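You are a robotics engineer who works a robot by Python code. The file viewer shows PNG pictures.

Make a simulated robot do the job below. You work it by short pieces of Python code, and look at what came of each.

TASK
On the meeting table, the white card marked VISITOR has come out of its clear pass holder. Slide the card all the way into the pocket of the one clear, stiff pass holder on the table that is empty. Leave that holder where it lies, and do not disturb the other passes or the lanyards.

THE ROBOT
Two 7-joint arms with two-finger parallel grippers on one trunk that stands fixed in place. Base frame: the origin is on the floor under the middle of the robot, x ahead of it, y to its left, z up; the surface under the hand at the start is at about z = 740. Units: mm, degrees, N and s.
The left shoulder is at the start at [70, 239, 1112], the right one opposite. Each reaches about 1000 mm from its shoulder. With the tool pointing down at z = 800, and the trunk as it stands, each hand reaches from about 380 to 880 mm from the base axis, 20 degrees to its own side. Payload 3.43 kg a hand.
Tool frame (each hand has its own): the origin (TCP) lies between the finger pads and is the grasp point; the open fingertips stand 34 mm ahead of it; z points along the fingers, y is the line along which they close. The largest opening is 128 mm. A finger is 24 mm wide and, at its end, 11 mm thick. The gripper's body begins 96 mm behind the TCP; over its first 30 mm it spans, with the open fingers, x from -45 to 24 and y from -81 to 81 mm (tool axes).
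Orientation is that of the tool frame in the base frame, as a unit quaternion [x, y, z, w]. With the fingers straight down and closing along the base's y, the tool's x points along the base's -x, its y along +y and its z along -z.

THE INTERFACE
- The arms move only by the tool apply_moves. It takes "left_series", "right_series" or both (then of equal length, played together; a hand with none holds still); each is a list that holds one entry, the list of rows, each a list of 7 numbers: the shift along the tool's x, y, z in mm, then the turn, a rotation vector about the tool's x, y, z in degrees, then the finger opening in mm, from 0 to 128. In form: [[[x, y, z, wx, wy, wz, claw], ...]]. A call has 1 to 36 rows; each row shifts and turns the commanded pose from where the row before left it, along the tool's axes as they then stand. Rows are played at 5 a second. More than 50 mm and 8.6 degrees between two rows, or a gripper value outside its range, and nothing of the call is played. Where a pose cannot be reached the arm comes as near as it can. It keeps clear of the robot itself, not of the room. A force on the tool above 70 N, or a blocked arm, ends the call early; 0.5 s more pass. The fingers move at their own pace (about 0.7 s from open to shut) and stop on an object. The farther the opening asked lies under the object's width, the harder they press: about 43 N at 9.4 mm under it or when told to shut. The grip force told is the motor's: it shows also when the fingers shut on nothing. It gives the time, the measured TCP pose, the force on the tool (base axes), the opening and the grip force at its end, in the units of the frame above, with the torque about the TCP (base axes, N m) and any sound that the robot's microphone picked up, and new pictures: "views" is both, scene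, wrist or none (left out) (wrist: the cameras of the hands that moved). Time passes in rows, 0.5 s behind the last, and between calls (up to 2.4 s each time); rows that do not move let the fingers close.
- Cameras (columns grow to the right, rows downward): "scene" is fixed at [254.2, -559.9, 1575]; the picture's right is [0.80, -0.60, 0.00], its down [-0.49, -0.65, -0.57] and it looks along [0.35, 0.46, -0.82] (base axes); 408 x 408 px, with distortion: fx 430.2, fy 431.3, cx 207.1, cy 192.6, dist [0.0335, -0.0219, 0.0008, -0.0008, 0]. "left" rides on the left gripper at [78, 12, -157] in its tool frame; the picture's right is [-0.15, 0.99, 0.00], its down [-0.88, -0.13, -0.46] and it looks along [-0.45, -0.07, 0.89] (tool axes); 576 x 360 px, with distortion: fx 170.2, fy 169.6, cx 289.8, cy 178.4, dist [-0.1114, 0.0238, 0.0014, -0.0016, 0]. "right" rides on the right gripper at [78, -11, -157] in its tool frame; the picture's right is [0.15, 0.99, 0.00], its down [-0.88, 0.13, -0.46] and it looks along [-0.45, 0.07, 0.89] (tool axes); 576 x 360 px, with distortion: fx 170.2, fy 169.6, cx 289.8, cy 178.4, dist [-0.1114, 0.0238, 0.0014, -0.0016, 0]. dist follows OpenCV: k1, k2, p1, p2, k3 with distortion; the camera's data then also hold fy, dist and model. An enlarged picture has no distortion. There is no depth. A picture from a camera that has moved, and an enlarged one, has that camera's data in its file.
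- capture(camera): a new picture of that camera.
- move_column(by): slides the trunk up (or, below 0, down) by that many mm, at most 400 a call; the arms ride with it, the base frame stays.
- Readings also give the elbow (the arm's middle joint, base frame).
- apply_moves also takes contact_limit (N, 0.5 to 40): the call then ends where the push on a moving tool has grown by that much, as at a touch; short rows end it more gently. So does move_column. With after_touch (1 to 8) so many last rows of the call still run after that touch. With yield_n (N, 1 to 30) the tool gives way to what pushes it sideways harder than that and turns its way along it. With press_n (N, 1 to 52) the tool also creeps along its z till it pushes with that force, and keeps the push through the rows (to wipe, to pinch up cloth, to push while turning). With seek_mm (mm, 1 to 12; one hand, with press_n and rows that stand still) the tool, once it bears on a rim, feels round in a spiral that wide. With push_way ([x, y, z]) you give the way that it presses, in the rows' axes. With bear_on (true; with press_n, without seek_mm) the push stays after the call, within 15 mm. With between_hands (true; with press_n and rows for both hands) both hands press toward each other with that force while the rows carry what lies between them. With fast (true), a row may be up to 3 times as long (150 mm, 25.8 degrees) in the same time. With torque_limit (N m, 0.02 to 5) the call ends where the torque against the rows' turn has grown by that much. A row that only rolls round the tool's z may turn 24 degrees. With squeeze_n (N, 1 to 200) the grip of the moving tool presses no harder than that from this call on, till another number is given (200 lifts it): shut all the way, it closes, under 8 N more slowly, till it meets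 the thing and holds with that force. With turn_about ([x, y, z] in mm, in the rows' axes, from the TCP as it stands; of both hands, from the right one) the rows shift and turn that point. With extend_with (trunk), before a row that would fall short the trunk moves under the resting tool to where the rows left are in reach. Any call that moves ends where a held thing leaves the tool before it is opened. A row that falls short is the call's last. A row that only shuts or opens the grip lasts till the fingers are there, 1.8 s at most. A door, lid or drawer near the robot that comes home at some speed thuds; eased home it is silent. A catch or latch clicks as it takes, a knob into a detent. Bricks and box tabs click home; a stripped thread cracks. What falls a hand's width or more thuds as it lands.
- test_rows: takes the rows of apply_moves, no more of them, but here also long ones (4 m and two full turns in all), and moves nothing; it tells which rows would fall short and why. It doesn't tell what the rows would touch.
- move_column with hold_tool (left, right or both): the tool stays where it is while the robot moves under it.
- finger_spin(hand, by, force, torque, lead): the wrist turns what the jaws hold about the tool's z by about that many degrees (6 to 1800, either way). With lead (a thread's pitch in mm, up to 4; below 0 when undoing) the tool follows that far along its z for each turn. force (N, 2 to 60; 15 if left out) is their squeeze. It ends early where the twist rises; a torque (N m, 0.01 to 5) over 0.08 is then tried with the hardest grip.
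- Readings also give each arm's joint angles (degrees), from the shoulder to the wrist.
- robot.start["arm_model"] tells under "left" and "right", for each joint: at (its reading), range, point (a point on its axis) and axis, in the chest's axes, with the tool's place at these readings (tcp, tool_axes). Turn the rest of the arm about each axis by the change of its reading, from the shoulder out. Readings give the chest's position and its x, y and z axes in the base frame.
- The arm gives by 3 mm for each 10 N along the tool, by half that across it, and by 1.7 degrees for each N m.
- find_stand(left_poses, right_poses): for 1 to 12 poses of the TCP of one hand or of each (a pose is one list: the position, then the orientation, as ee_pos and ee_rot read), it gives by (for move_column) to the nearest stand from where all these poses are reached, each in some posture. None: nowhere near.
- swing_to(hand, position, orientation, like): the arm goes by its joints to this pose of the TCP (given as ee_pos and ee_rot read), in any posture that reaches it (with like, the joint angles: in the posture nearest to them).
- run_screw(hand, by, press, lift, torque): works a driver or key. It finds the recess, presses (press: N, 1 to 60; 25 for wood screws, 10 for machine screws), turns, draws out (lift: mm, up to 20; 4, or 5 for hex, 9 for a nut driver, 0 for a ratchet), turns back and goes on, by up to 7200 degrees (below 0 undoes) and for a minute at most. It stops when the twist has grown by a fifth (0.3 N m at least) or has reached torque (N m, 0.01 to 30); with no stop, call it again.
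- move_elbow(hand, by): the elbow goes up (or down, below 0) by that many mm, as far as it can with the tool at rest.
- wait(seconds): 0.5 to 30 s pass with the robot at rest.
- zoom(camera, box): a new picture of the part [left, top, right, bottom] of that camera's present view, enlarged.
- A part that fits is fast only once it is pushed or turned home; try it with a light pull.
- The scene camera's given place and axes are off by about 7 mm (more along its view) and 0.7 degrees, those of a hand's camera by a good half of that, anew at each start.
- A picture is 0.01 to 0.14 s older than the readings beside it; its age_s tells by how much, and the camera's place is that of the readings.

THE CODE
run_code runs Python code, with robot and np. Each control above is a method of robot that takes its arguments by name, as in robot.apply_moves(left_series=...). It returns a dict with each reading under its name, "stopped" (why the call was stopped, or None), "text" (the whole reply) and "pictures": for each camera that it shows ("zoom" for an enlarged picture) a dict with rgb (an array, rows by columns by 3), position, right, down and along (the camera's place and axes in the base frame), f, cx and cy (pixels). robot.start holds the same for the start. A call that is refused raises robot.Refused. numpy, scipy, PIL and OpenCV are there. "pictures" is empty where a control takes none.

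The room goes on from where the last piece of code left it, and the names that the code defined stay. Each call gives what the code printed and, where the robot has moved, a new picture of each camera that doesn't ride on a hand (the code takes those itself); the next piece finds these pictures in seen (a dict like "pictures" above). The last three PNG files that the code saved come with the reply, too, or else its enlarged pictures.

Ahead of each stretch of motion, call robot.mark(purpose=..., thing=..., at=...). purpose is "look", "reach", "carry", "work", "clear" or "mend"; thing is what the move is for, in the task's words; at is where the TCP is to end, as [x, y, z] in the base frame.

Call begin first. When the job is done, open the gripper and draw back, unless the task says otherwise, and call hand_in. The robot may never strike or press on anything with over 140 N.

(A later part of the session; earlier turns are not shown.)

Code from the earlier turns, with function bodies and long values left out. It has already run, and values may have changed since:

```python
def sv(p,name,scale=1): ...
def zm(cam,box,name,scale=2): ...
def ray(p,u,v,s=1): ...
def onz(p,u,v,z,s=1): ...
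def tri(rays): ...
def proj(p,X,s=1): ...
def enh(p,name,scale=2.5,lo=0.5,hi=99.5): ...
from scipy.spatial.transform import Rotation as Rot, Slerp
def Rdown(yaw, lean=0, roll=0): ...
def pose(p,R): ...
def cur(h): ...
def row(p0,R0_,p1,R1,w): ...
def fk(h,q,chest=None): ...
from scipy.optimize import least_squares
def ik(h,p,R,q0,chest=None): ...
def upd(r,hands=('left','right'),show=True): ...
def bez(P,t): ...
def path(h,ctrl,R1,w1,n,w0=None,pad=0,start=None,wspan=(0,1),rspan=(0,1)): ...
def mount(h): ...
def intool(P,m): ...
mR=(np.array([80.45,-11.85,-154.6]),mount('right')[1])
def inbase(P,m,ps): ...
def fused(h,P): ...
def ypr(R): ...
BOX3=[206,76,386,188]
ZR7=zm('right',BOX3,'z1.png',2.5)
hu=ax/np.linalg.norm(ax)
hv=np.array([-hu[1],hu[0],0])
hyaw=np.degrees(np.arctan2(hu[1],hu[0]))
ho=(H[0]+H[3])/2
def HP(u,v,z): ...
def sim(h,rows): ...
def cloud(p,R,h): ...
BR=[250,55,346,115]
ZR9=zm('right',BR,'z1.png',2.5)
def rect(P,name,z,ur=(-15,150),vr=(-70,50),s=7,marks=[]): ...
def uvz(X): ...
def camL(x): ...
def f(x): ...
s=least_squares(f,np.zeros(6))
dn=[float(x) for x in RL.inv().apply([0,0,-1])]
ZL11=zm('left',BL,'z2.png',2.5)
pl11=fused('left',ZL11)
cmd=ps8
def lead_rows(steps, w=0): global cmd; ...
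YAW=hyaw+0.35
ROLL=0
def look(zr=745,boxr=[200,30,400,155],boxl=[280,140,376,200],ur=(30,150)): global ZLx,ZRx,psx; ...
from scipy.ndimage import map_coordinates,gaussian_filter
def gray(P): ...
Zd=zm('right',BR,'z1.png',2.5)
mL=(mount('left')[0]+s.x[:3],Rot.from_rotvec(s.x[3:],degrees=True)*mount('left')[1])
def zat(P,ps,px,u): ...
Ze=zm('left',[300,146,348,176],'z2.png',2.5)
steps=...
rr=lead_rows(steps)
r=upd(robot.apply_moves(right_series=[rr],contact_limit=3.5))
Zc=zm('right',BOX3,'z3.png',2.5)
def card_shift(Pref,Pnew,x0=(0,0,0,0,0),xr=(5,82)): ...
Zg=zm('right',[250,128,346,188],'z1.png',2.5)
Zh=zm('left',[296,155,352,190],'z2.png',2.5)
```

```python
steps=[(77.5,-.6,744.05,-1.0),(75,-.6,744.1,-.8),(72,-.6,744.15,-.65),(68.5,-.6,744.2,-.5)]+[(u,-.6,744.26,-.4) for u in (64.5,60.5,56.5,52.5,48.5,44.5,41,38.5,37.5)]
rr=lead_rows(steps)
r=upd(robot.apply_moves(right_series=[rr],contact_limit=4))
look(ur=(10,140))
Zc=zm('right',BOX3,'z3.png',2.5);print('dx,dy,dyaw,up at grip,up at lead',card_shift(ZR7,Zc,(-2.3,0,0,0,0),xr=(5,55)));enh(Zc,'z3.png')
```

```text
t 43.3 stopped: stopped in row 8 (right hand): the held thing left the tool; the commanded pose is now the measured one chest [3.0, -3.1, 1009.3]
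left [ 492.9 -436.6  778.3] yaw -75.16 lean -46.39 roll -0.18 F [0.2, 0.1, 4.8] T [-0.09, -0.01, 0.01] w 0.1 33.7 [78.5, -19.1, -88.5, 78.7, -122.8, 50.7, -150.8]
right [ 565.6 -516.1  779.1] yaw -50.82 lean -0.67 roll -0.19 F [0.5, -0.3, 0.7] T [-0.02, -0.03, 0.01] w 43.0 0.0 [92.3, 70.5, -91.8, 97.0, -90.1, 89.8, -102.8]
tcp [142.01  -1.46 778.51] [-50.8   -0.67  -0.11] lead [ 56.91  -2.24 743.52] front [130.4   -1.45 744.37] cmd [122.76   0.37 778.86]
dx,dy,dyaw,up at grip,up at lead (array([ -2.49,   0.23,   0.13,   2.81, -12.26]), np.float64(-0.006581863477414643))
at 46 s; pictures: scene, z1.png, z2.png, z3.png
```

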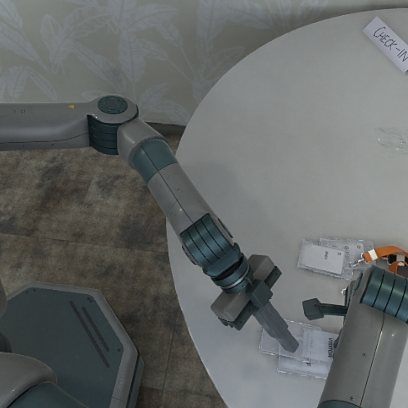

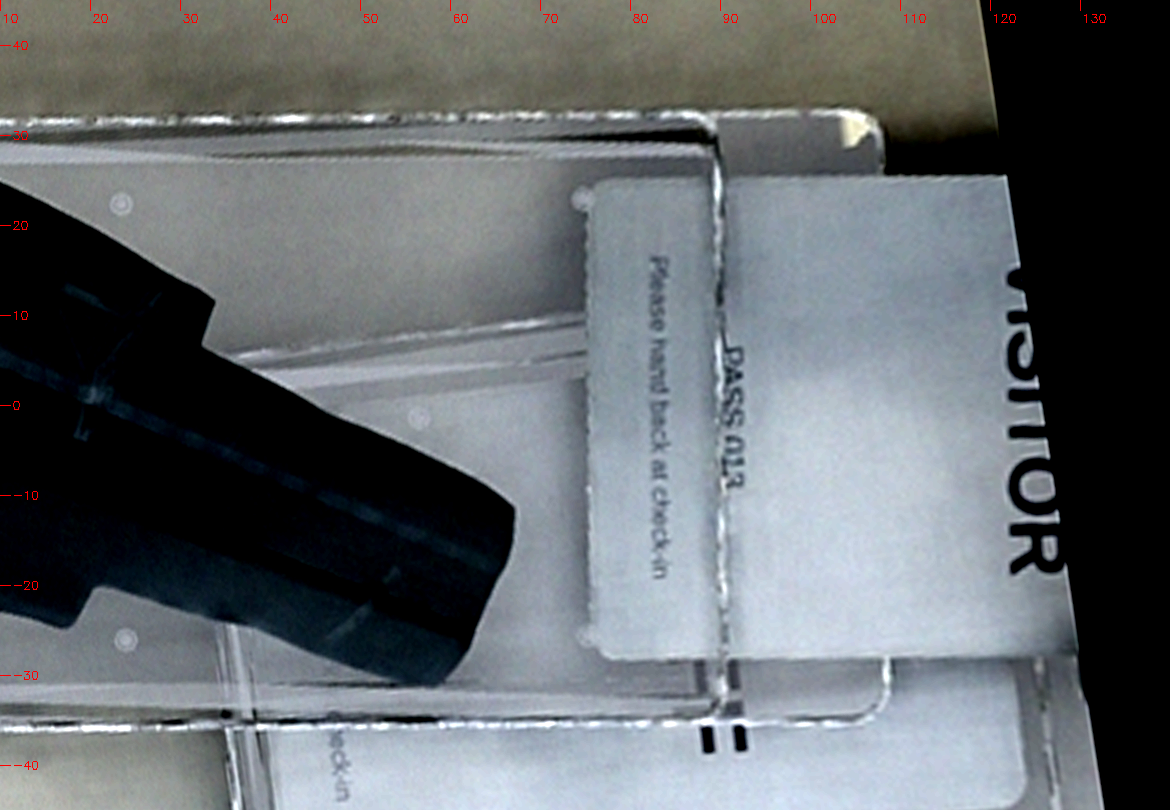

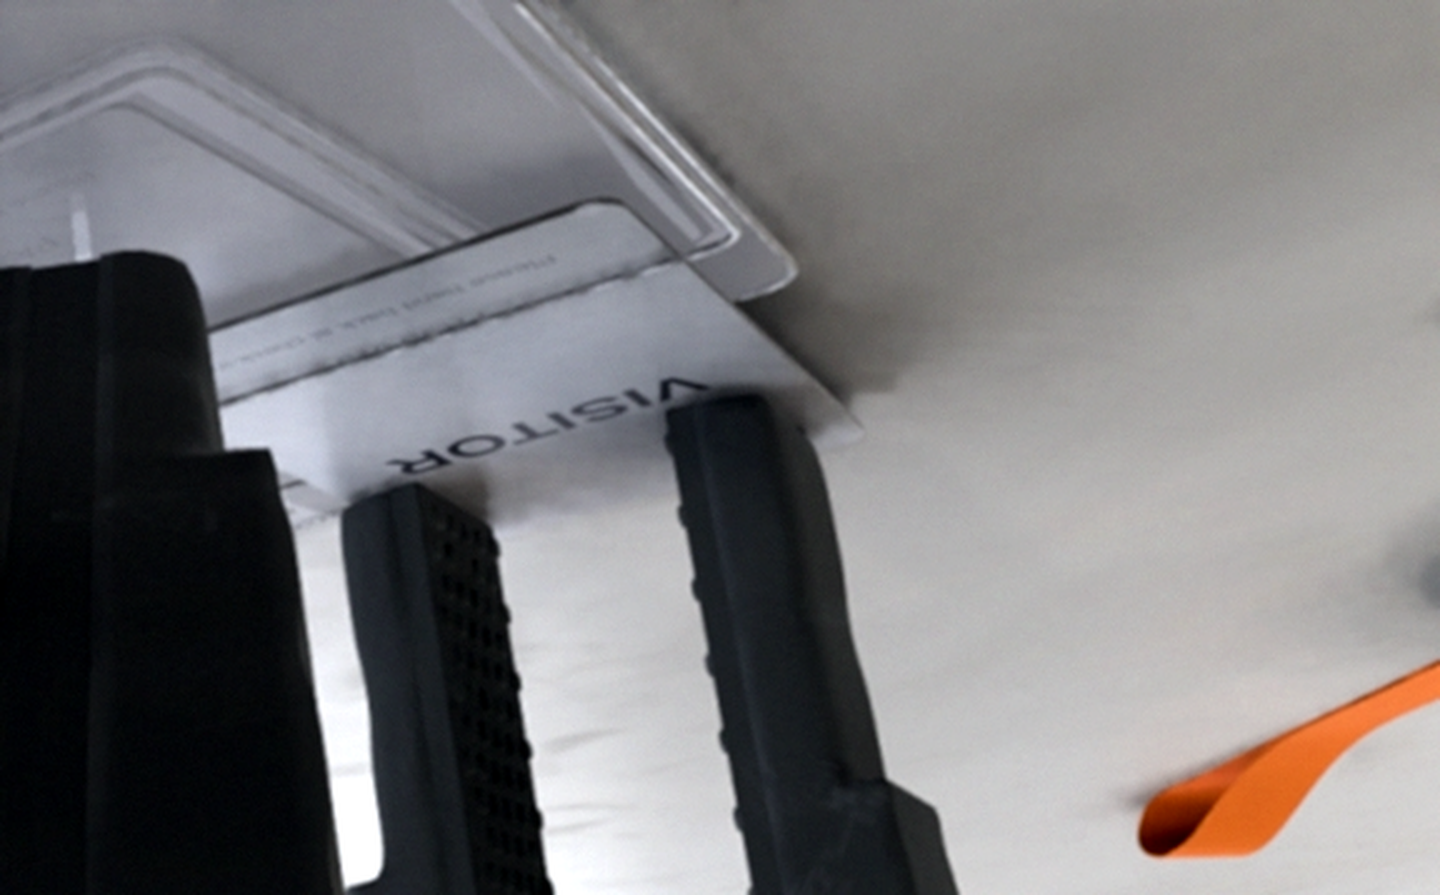

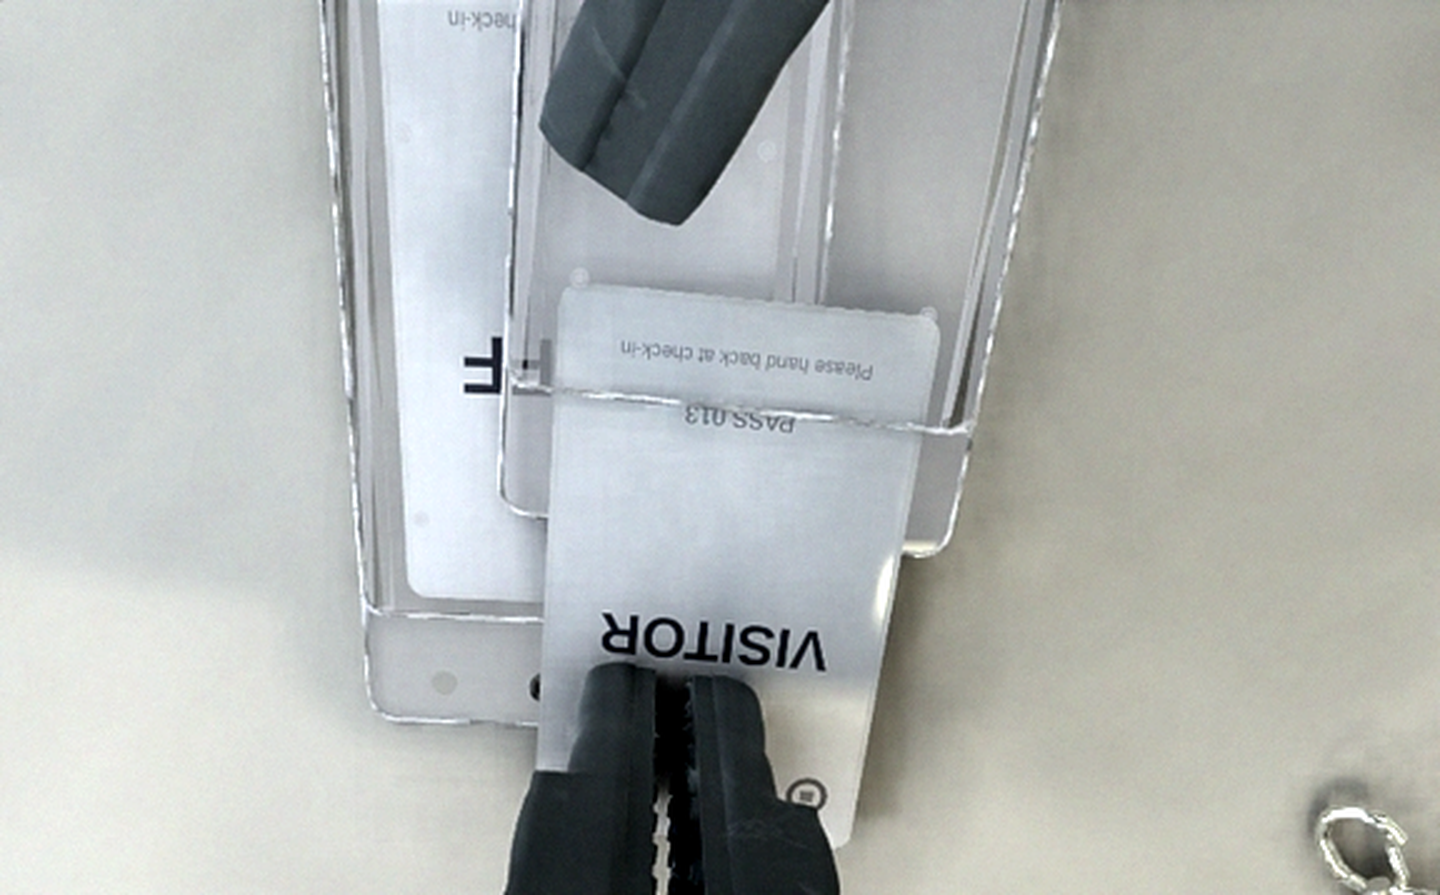

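```python
G0=zm('left',[300,146,348,176],'z1.png',2.5)
robot.mark(purpose='work',thing='the empty clear pass holder, held in place',at=[float(x) for x in cur('left')[0]])
r=upd(robot.apply_moves(left_series=[[[0,0,0,0,0,0,0]]*4],press_n=15,push_way=dn,bear_on=True))
G1=zm('left',[300,146,348,176],'z1.png',2.5)
front=np.array([12,0,34.])
def tip_rows(steps):
    # steps: (u,v,z,lean,opening) of the fingertips' front lower edge
    global cmd
    rows=[];c=cmd
    for u,v,z,ln,w in steps:
        R=Rdown(YAW,ln,ROLL);p=HP(u,v,z)-R.apply(front);rows.append(row(*c,p,R,w));c=(p,R)
    cmd=c;return rows
Rn=Rdown(hyaw+0.25,-0.55,-0.03);cmd=(HP(130.4,-1.45,744.6)-Rn.apply(front),Rn)
YAW=hyaw+0.65
rr=tip_rows([(131,-1.45,746.6,-.6,8),(137,-1.4,748.5,-.8,20),(147,-1.3,749,-1,20),(157,-1.1,748.8,-1,20),(163,-1,747.5,-1,20),(165,-1,745,-1,20),(164.5,-1,743.4,-1,20)])
robot.mark(purpose='mend',thing='the end of the white card marked VISITOR',at=[float(x) for x in cmd[0]])
r=upd(robot.apply_moves(right_series=[rr],squeeze_n=200))
look(boxr=[190,50,410,188],ur=(50,180))
enh({'rgb':np.vstack([G0['rgb'][:220],G1['rgb'][:220]])},'z3.png')
```

```text
t 46.7 stopped: None chest [3.5, -2.3, 1009.3]
left [ 492.1 -437.2  776.8] yaw -75.23 lean -46.93 roll -0.15 F [0.1, -0.5, 13.0] T [-0.21, -0.03, 0.0] w 0.1 32.4 [78.2, -19.0, -88.6, 78.8, -123.3, 50.2, -150.6]
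right [ 565.3 -516.3  779.1] yaw -50.82 lean -0.57 roll -0.14 F [-0.1, 0.7, 0.9] T [0.0, 0.0, -0.02] w 0.0 22.5 [92.1, 70.5, -91.7, 96.7, -90.0, 89.9, -103.0]
t 48.5 stopped: None chest [3.6, -2.4, 1009.2]
left [ 492.4 -437.2  776.8] yaw -75.31 lean -46.90 roll -0.18 F [-0.5, 0.0, 14.1] T [-0.23, -0.1, 0.02] w 0.1 33.9 [78.2, -19.0, -88.6, 78.9, -123.3, 50.2, -150.6]
right [ 587.2 -542.   777.8] yaw -50.21 lean -0.93 roll -0.18 F [-0.5, 0.7, -0.5] T [-0.04, 0.02, 0.01] w 20.2 0.0 [91.6, 68.9, -91.2, 89.8, -90.5, 89.7, -108.8]
tcp [175.48  -0.7  778.28] [-50.25  -0.95  -0.14] lead [ 90.57  -2.27 742.87] front [164.05  -0.78 744.09] cmd [175.9   -0.87 777.6 ]
at 48 s; pictures: scene, z1.png, z2.png, z3.png
```

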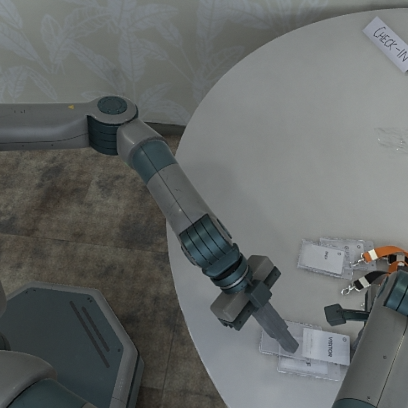

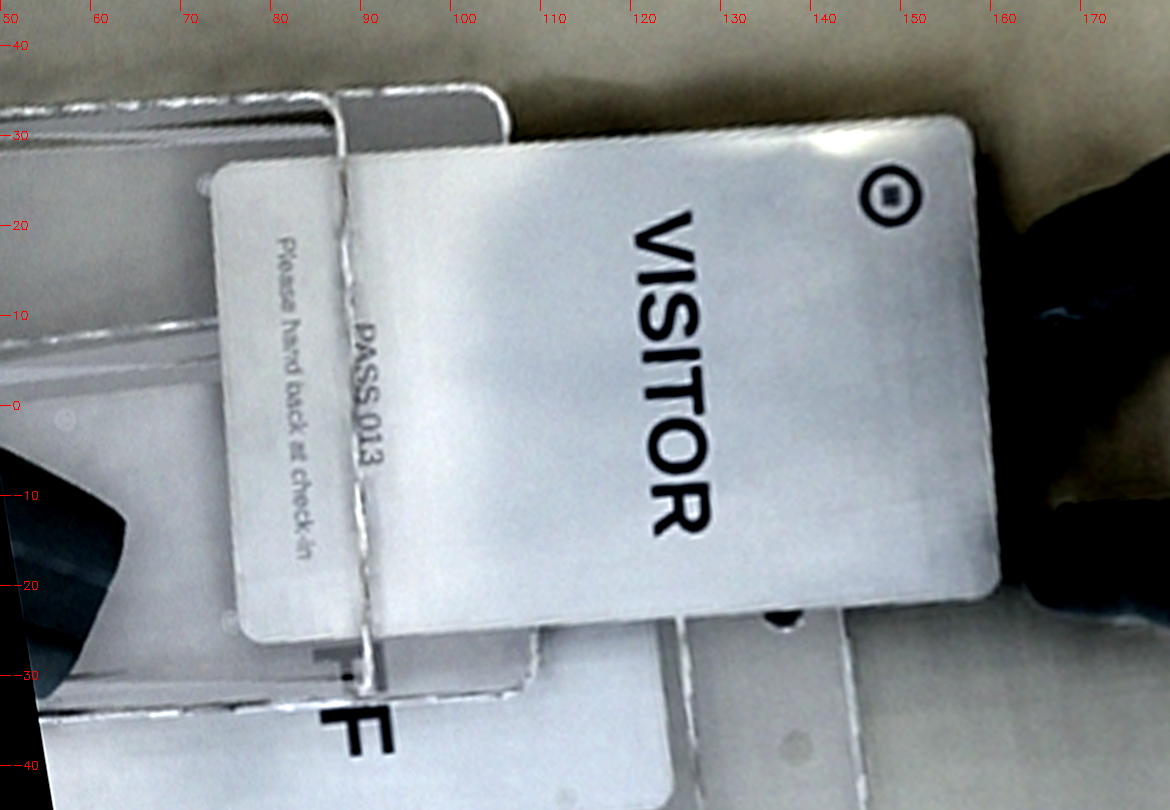

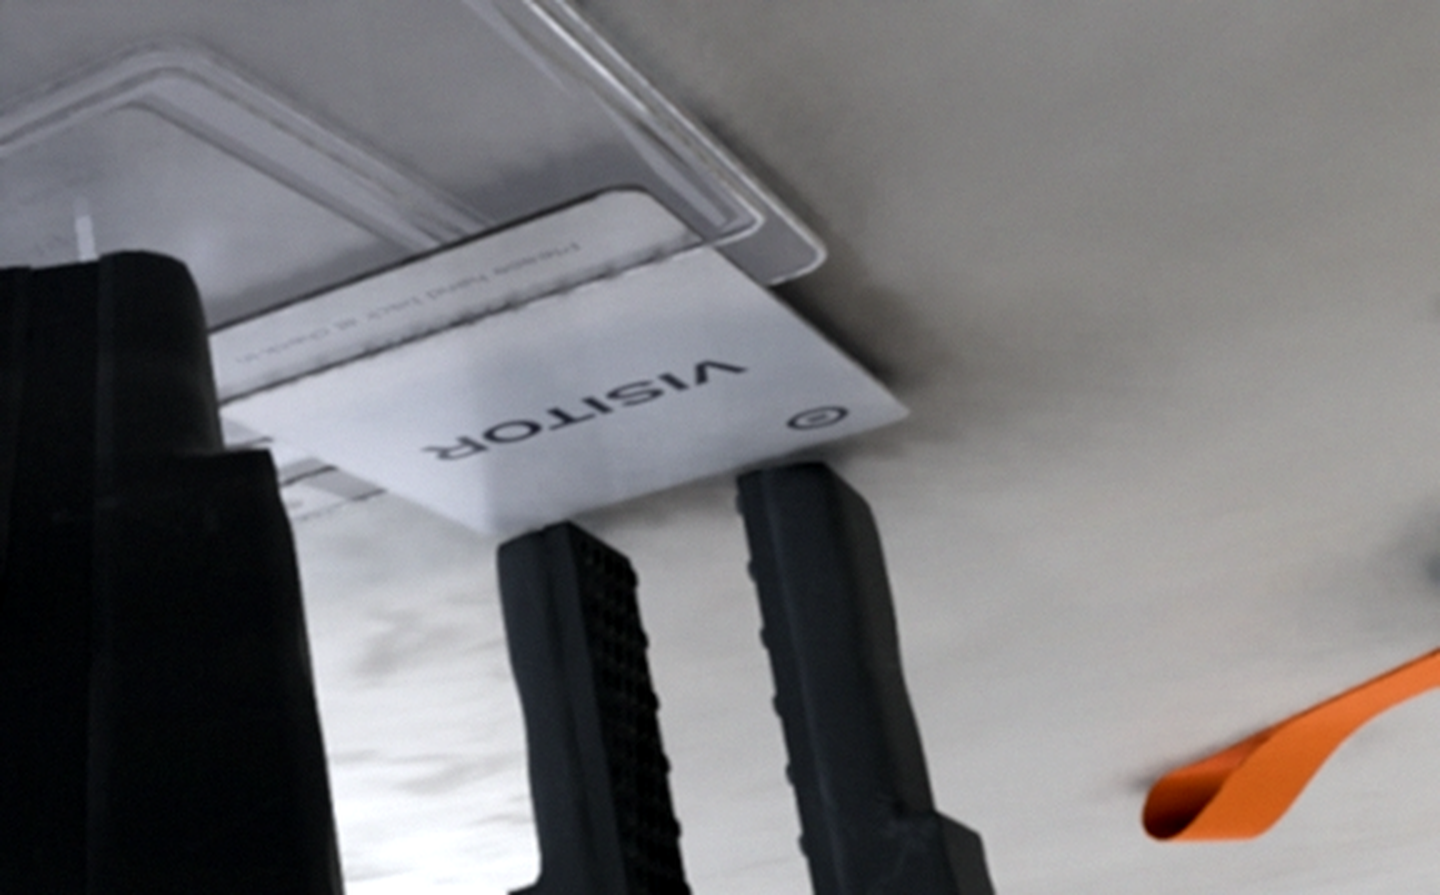

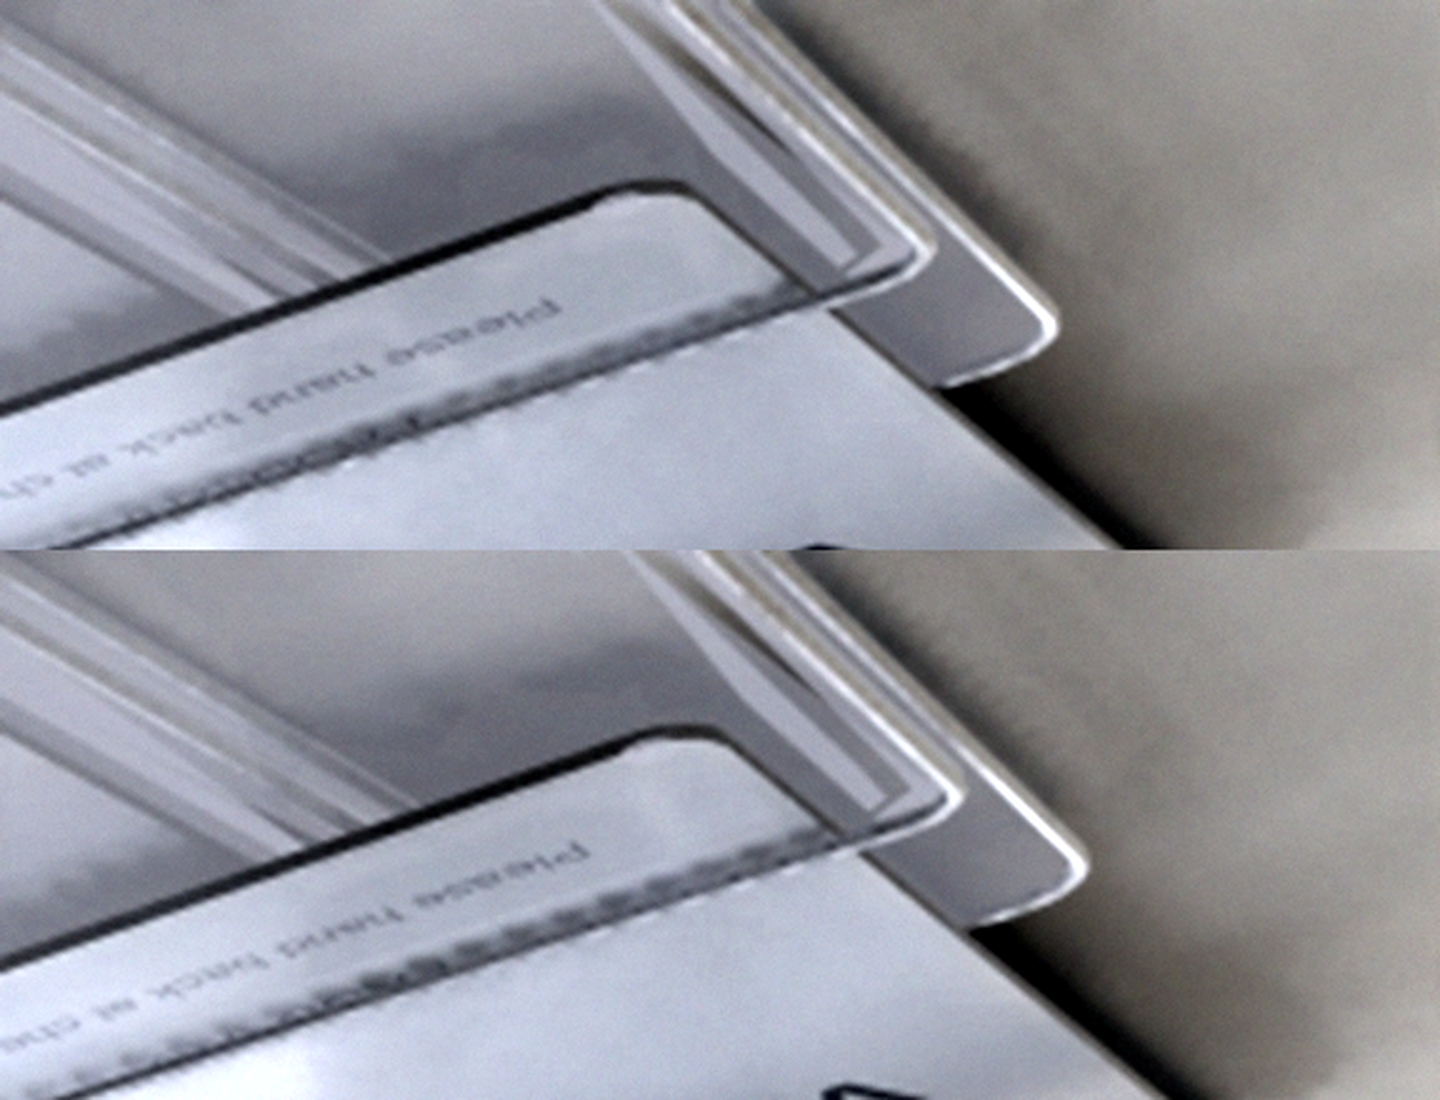

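```python
ho0,hu0,hv0,hyaw0=ho.copy(),hu.copy(),hv.copy(),hyaw
def reframe(um,vm,dyaw):
    global ho,hu,hv,hyaw
    M=HP(um,vm,0);hyaw+=dyaw;hu=np.array([np.cos(np.radians(hyaw)),np.sin(np.radians(hyaw)),0]);hv=np.array([-hu[1],hu[0],0]);ho=M-90.5*hu
reframe(89.3,1.2,3.15)
Rn=Rot.concatenate([psx[1],cmd[1]]).mean();f0=psx[0]+psx[1].apply(front);f0[2]=743.5;cmd=(f0-Rn.apply(front),Rn);print(uvz(f0))
YAW=hyaw-1.2;rr=tip_rows([(164.4,-4.2,743.4,-1,20)])
YAW=hyaw;rr+=tip_rows([(163.4,-2.6,743.3,-1,20),(162.3,-2,743.3,-1,20)]+[(u,-2,743.3,-1,20) for u in (161.4,160.6,159.8,159,158.2,157.4,156.5,155.5,154)])
robot.mark(purpose='work',thing='the white card marked VISITOR, into the pocket',at=[float(x) for x in HP(102.5,-2,778.5)])
r=upd(robot.apply_moves(right_series=[rr],contact_limit=10))
look(boxr=[190,40,410,178],ur=(40,170))
```

```text
[165.02  -6.09 743.5 ]
t 51.4 stopped: None chest [3.8, -2.7, 1009.2]
left [ 492.4 -437.3  776.8] yaw -75.31 lean -46.90 roll -0.18 F [0.0, -0.8, 13.5] T [-0.23, -0.03, -0.02] w 0.1 33.2 [78.2, -18.9, -88.6, 78.9, -123.4, 50.2, -150.5]
right [ 584.5 -533.   778.5] yaw -48.15 lean -1.24 roll -0.30 F [2.2, -2.4, -0.4] T [-0.11, -0.09, -0.01] w 20.2 0.3 [91.4, 69.0, -90.9, 92.0, -90.8, 89.6, -108.8]
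tcp [167.15  -2.66 777.94] [-48.23  -1.24  -0.29] lead [ 82.41  -2.46 742.09] front [155.89  -2.42 743.69] cmd [165.4  -2.  777.5]
at 51 s; pictures: scene, z1.png, z2.png
```

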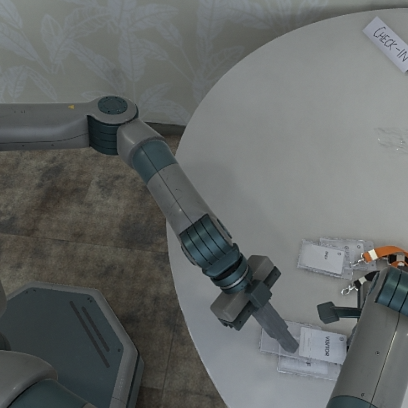

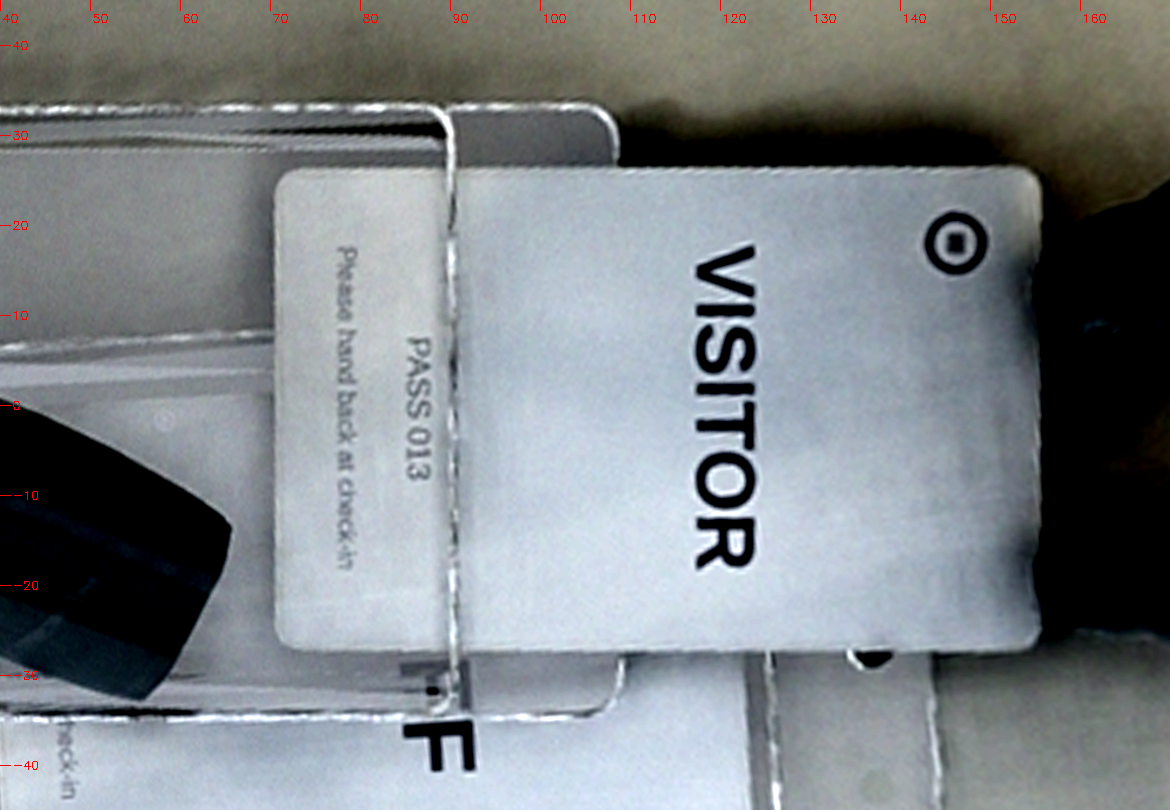

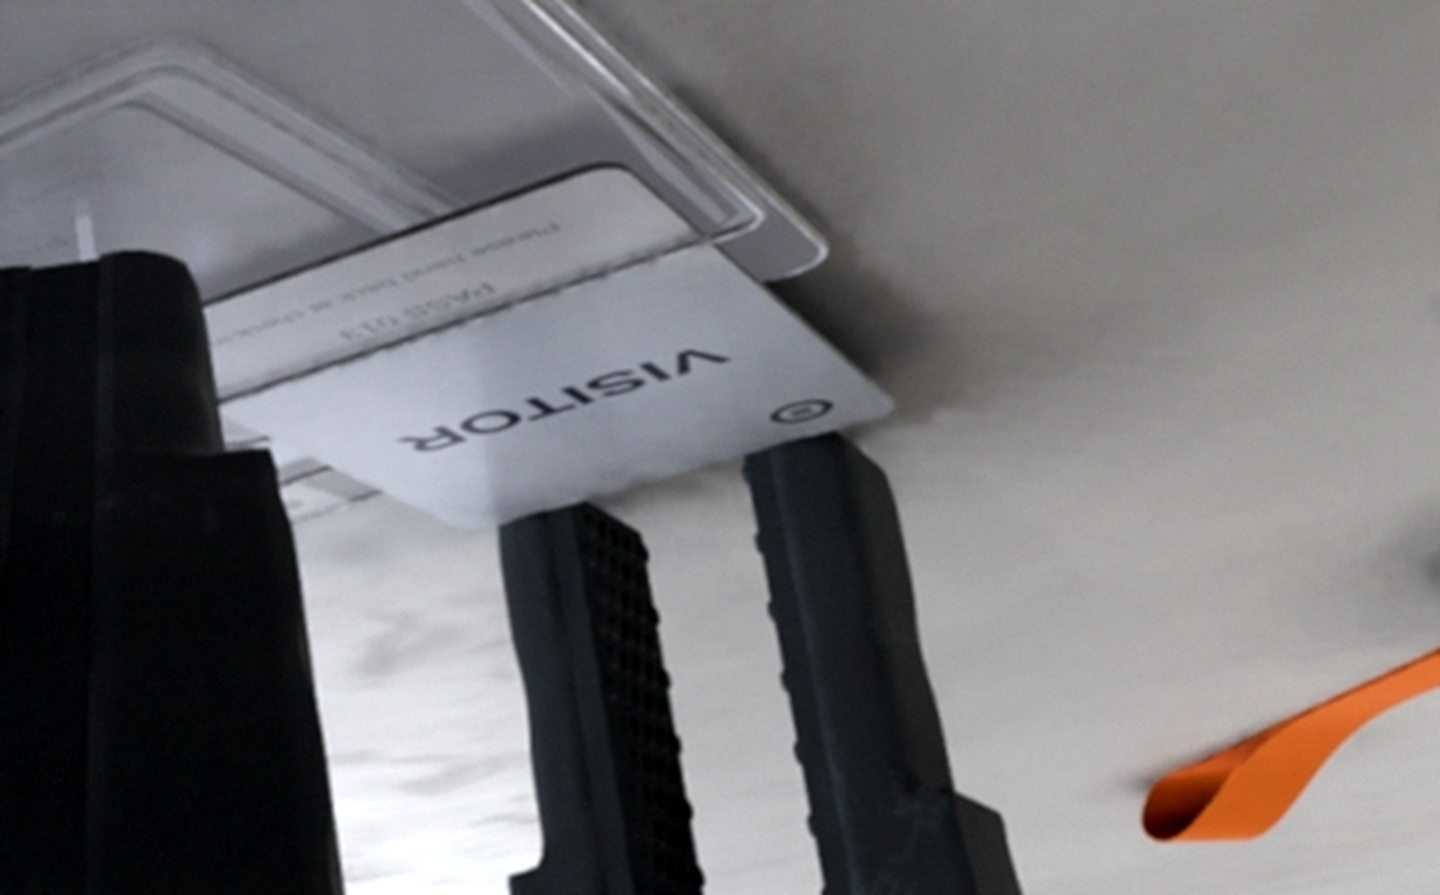

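```python
ROLL=0.15
rr=tip_rows([(u,-2,743.3,-1,20) for u in (152,149.5,147,144.5,142.7,141.2,139.7,138,135.5,133,130.5,128.5,127.5)])
r=upd(robot.apply_moves(right_series=[rr],contact_limit=8))
look(boxr=[190,40,410,178],ur=(20,150))
Zh=zm('left',[296,145,352,180],'z3.png',2.5);enh(Zh,'z3.png')
```

```text
t 54.3 stopped: None chest [3.7, -2.6, 1009.1]
left [ 492.4 -437.3  776.8] yaw -75.31 lean -46.90 roll -0.18 F [-0.1, 0.6, 13.3] T [-0.23, -0.04, 0.0] w 0.1 33.3 [78.2, -18.9, -88.6, 78.9, -123.3, 50.2, -150.6]
right [ 565.  -513.7  776.8] yaw -48.42 lean -1.58 roll 0.17 F [1.7, -3.3, -1.0] T [-0.12, -0.1, -0.01] w 20.2 0.2 [91.2, 70.3, -90.7, 97.8, -91.4, 90.1, -104.1]
tcp [139.96  -3.82 777.25] [-48.36  -1.59   0.17] lead [ 55.43  -3.72 740.89] front [128.91  -3.84 742.93] cmd [138.9   -1.91 777.5 ]
at 54 s; pictures: scene, z1.png, z2.png, z3.png
```

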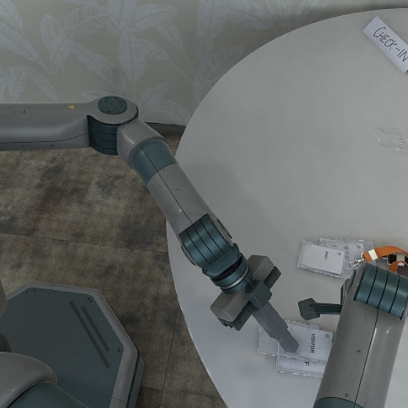

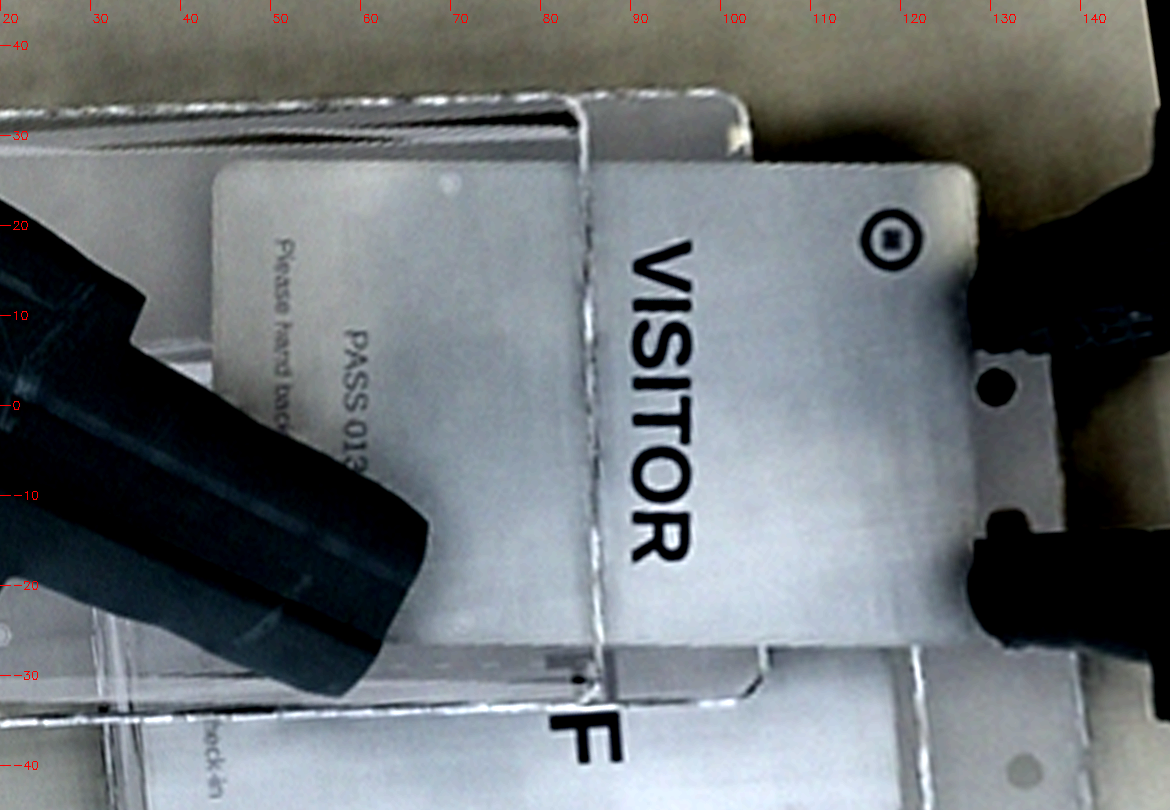

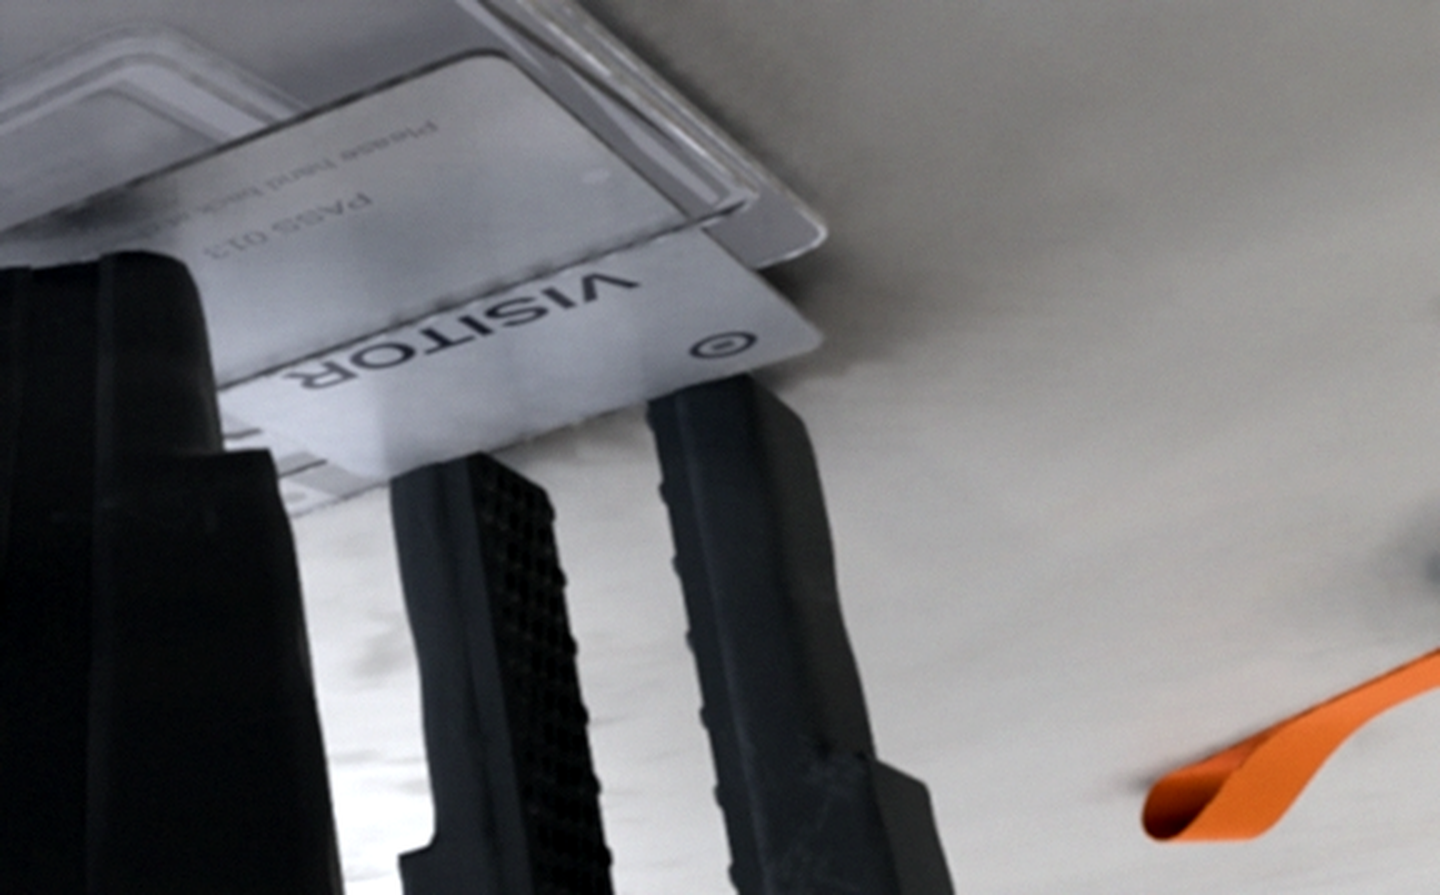

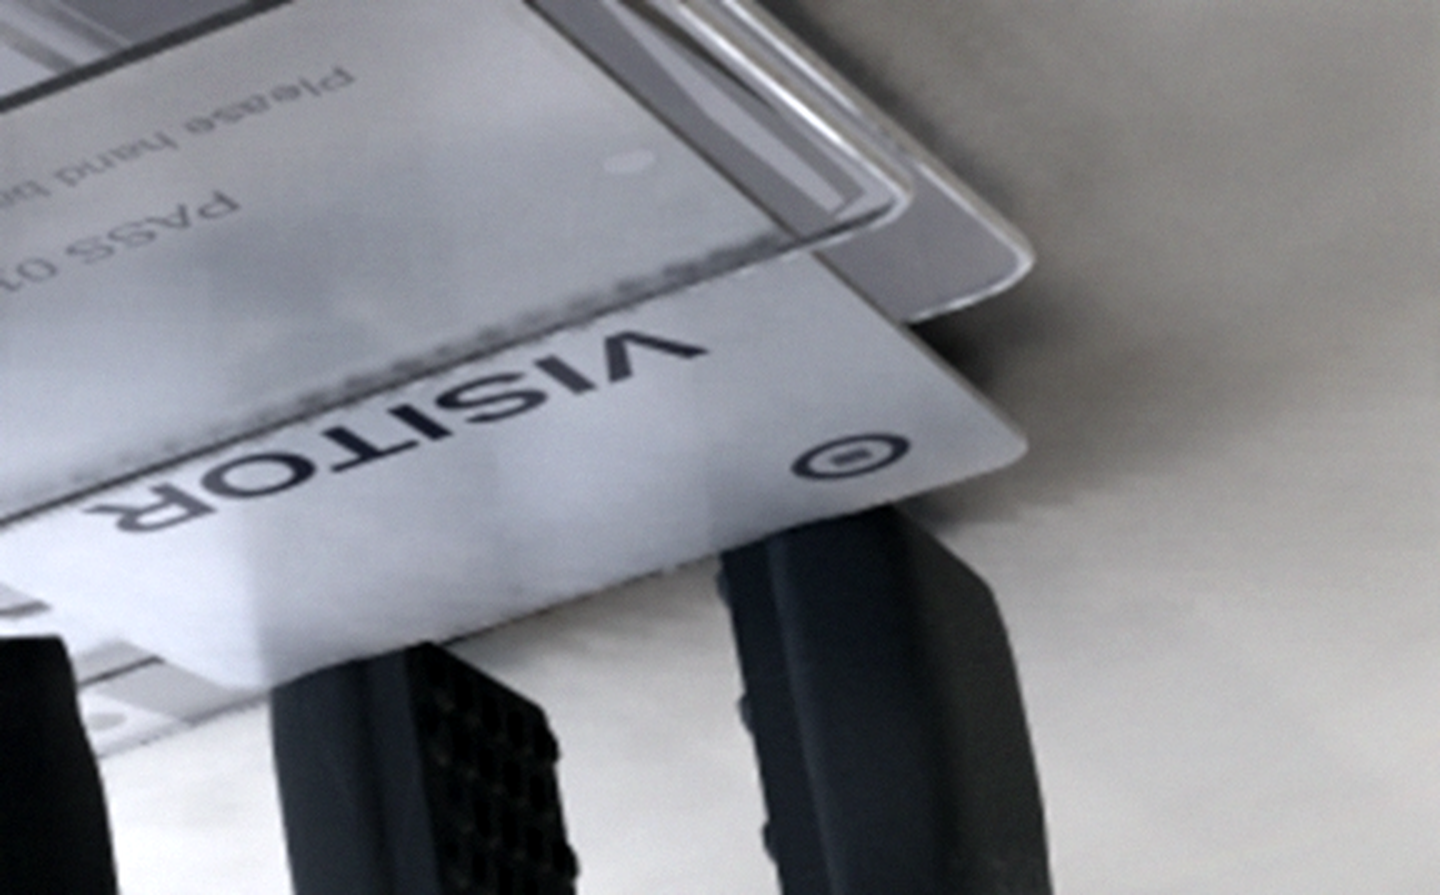

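```python
def edges(P,xr=(17,33),yc=0,z=33.2):
    # card's side edges in the tool plane z
    xs=np.arange(xr[0],xr[1],.25);out=[]
    G=gray(P)
    for sgn in (-1,1):
        ys=yc+sgn*(27+np.arange(-3,3,.02))
        X,Y=np.meshgrid(xs,ys);uv=proj(intool(P,mR),np.stack([X,Y,X*0+z],-1))
        pr=map_coordinates(G,[uv[1],uv[0]],order=3).mean(1);g=-np.gradient(gaussian_filter(pr,4));i=np.argmax(np.abs(g));out.append(ys[i])
    return out,out[1]-out[0]
Zc=zm('right',BOX3,'z3.png',2.5);enh(Zc,'z3.png')
Zg2=zm('right',[250,120,346,180],'z1.png',2.5);enh(Zg2,'z1.png')
print(edges(ZR7),edges(Zg),edges(Zc,yc=3.8),edges(Zg2,yc=3.8))
def card_fit(Pref,Pnew,x0,tilt,xr=(5,40),ref=(0,0,0,0,0)):
    X,Y=np.meshgrid(np.arange(xr[0],xr[1],.15),np.arange(-24.5,24,.15))
    def samp(P,G,x):
        Q=np.stack([X+x[0]-Y*x[2]/57.3,Y+x[1]+(X-7)*x[2]/57.3,33.2-x[3]-(X-0.6)*np.radians(x[4])],-1)
        uv=proj(intool(P,mR),Q);return map_coordinates(G,[uv[1],uv[0]],order=1,mode='nearest')
    def prep(P):
        k=P['f']/530;g=np.log(gray(P)+5);return gaussian_filter(g,1.0*k)-gaussian_filter(g,3*k)
    G0,G1=prep(Pref),prep(Pnew);a=samp(Pref,G0,np.array(ref))
    s=least_squares(lambda x:(samp(Pnew,G1,np.r_[x[:4]-1+x0,tilt])*x[4]-a).ravel(),np.ones(5),diff_step=0.02)
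    return s.x[:4]-1+x0,s.x[4]
print(card_fit(ZR7,Zg,(-2.3,0,0,0),0.4))
for P in (Zc,Zg2): print(card_fit(ZR7,P,(11.8,3.8,-0.3,1.2),1.5))
```

```text
([np.float64(-27.26), np.float64(26.540000000000003)], np.float64(53.800000000000004)) ([np.float64(-27.180000000000003), np.float64(26.62)], np.float64(53.800000000000004)) ([np.float64(-23.020000000000003), np.float64(31.180000000000003)], np.float64(54.2)) ([np.float64(-23.000000000000004), np.float64(31.200000000000003)], np.float64(54.2))
(array([-2.43,  0.06, -0.04, -0.07]), np.float64(0.9318639367895634))
(array([11.84,  4.26, -0.05,  1.01]), np.float64(0.9387086207686642))
(array([11.75,  4.3 , -0.05,  1.03]), np.float64(0.9184671339137719))
at 54 s; pictures: z3.png, z1.png
```

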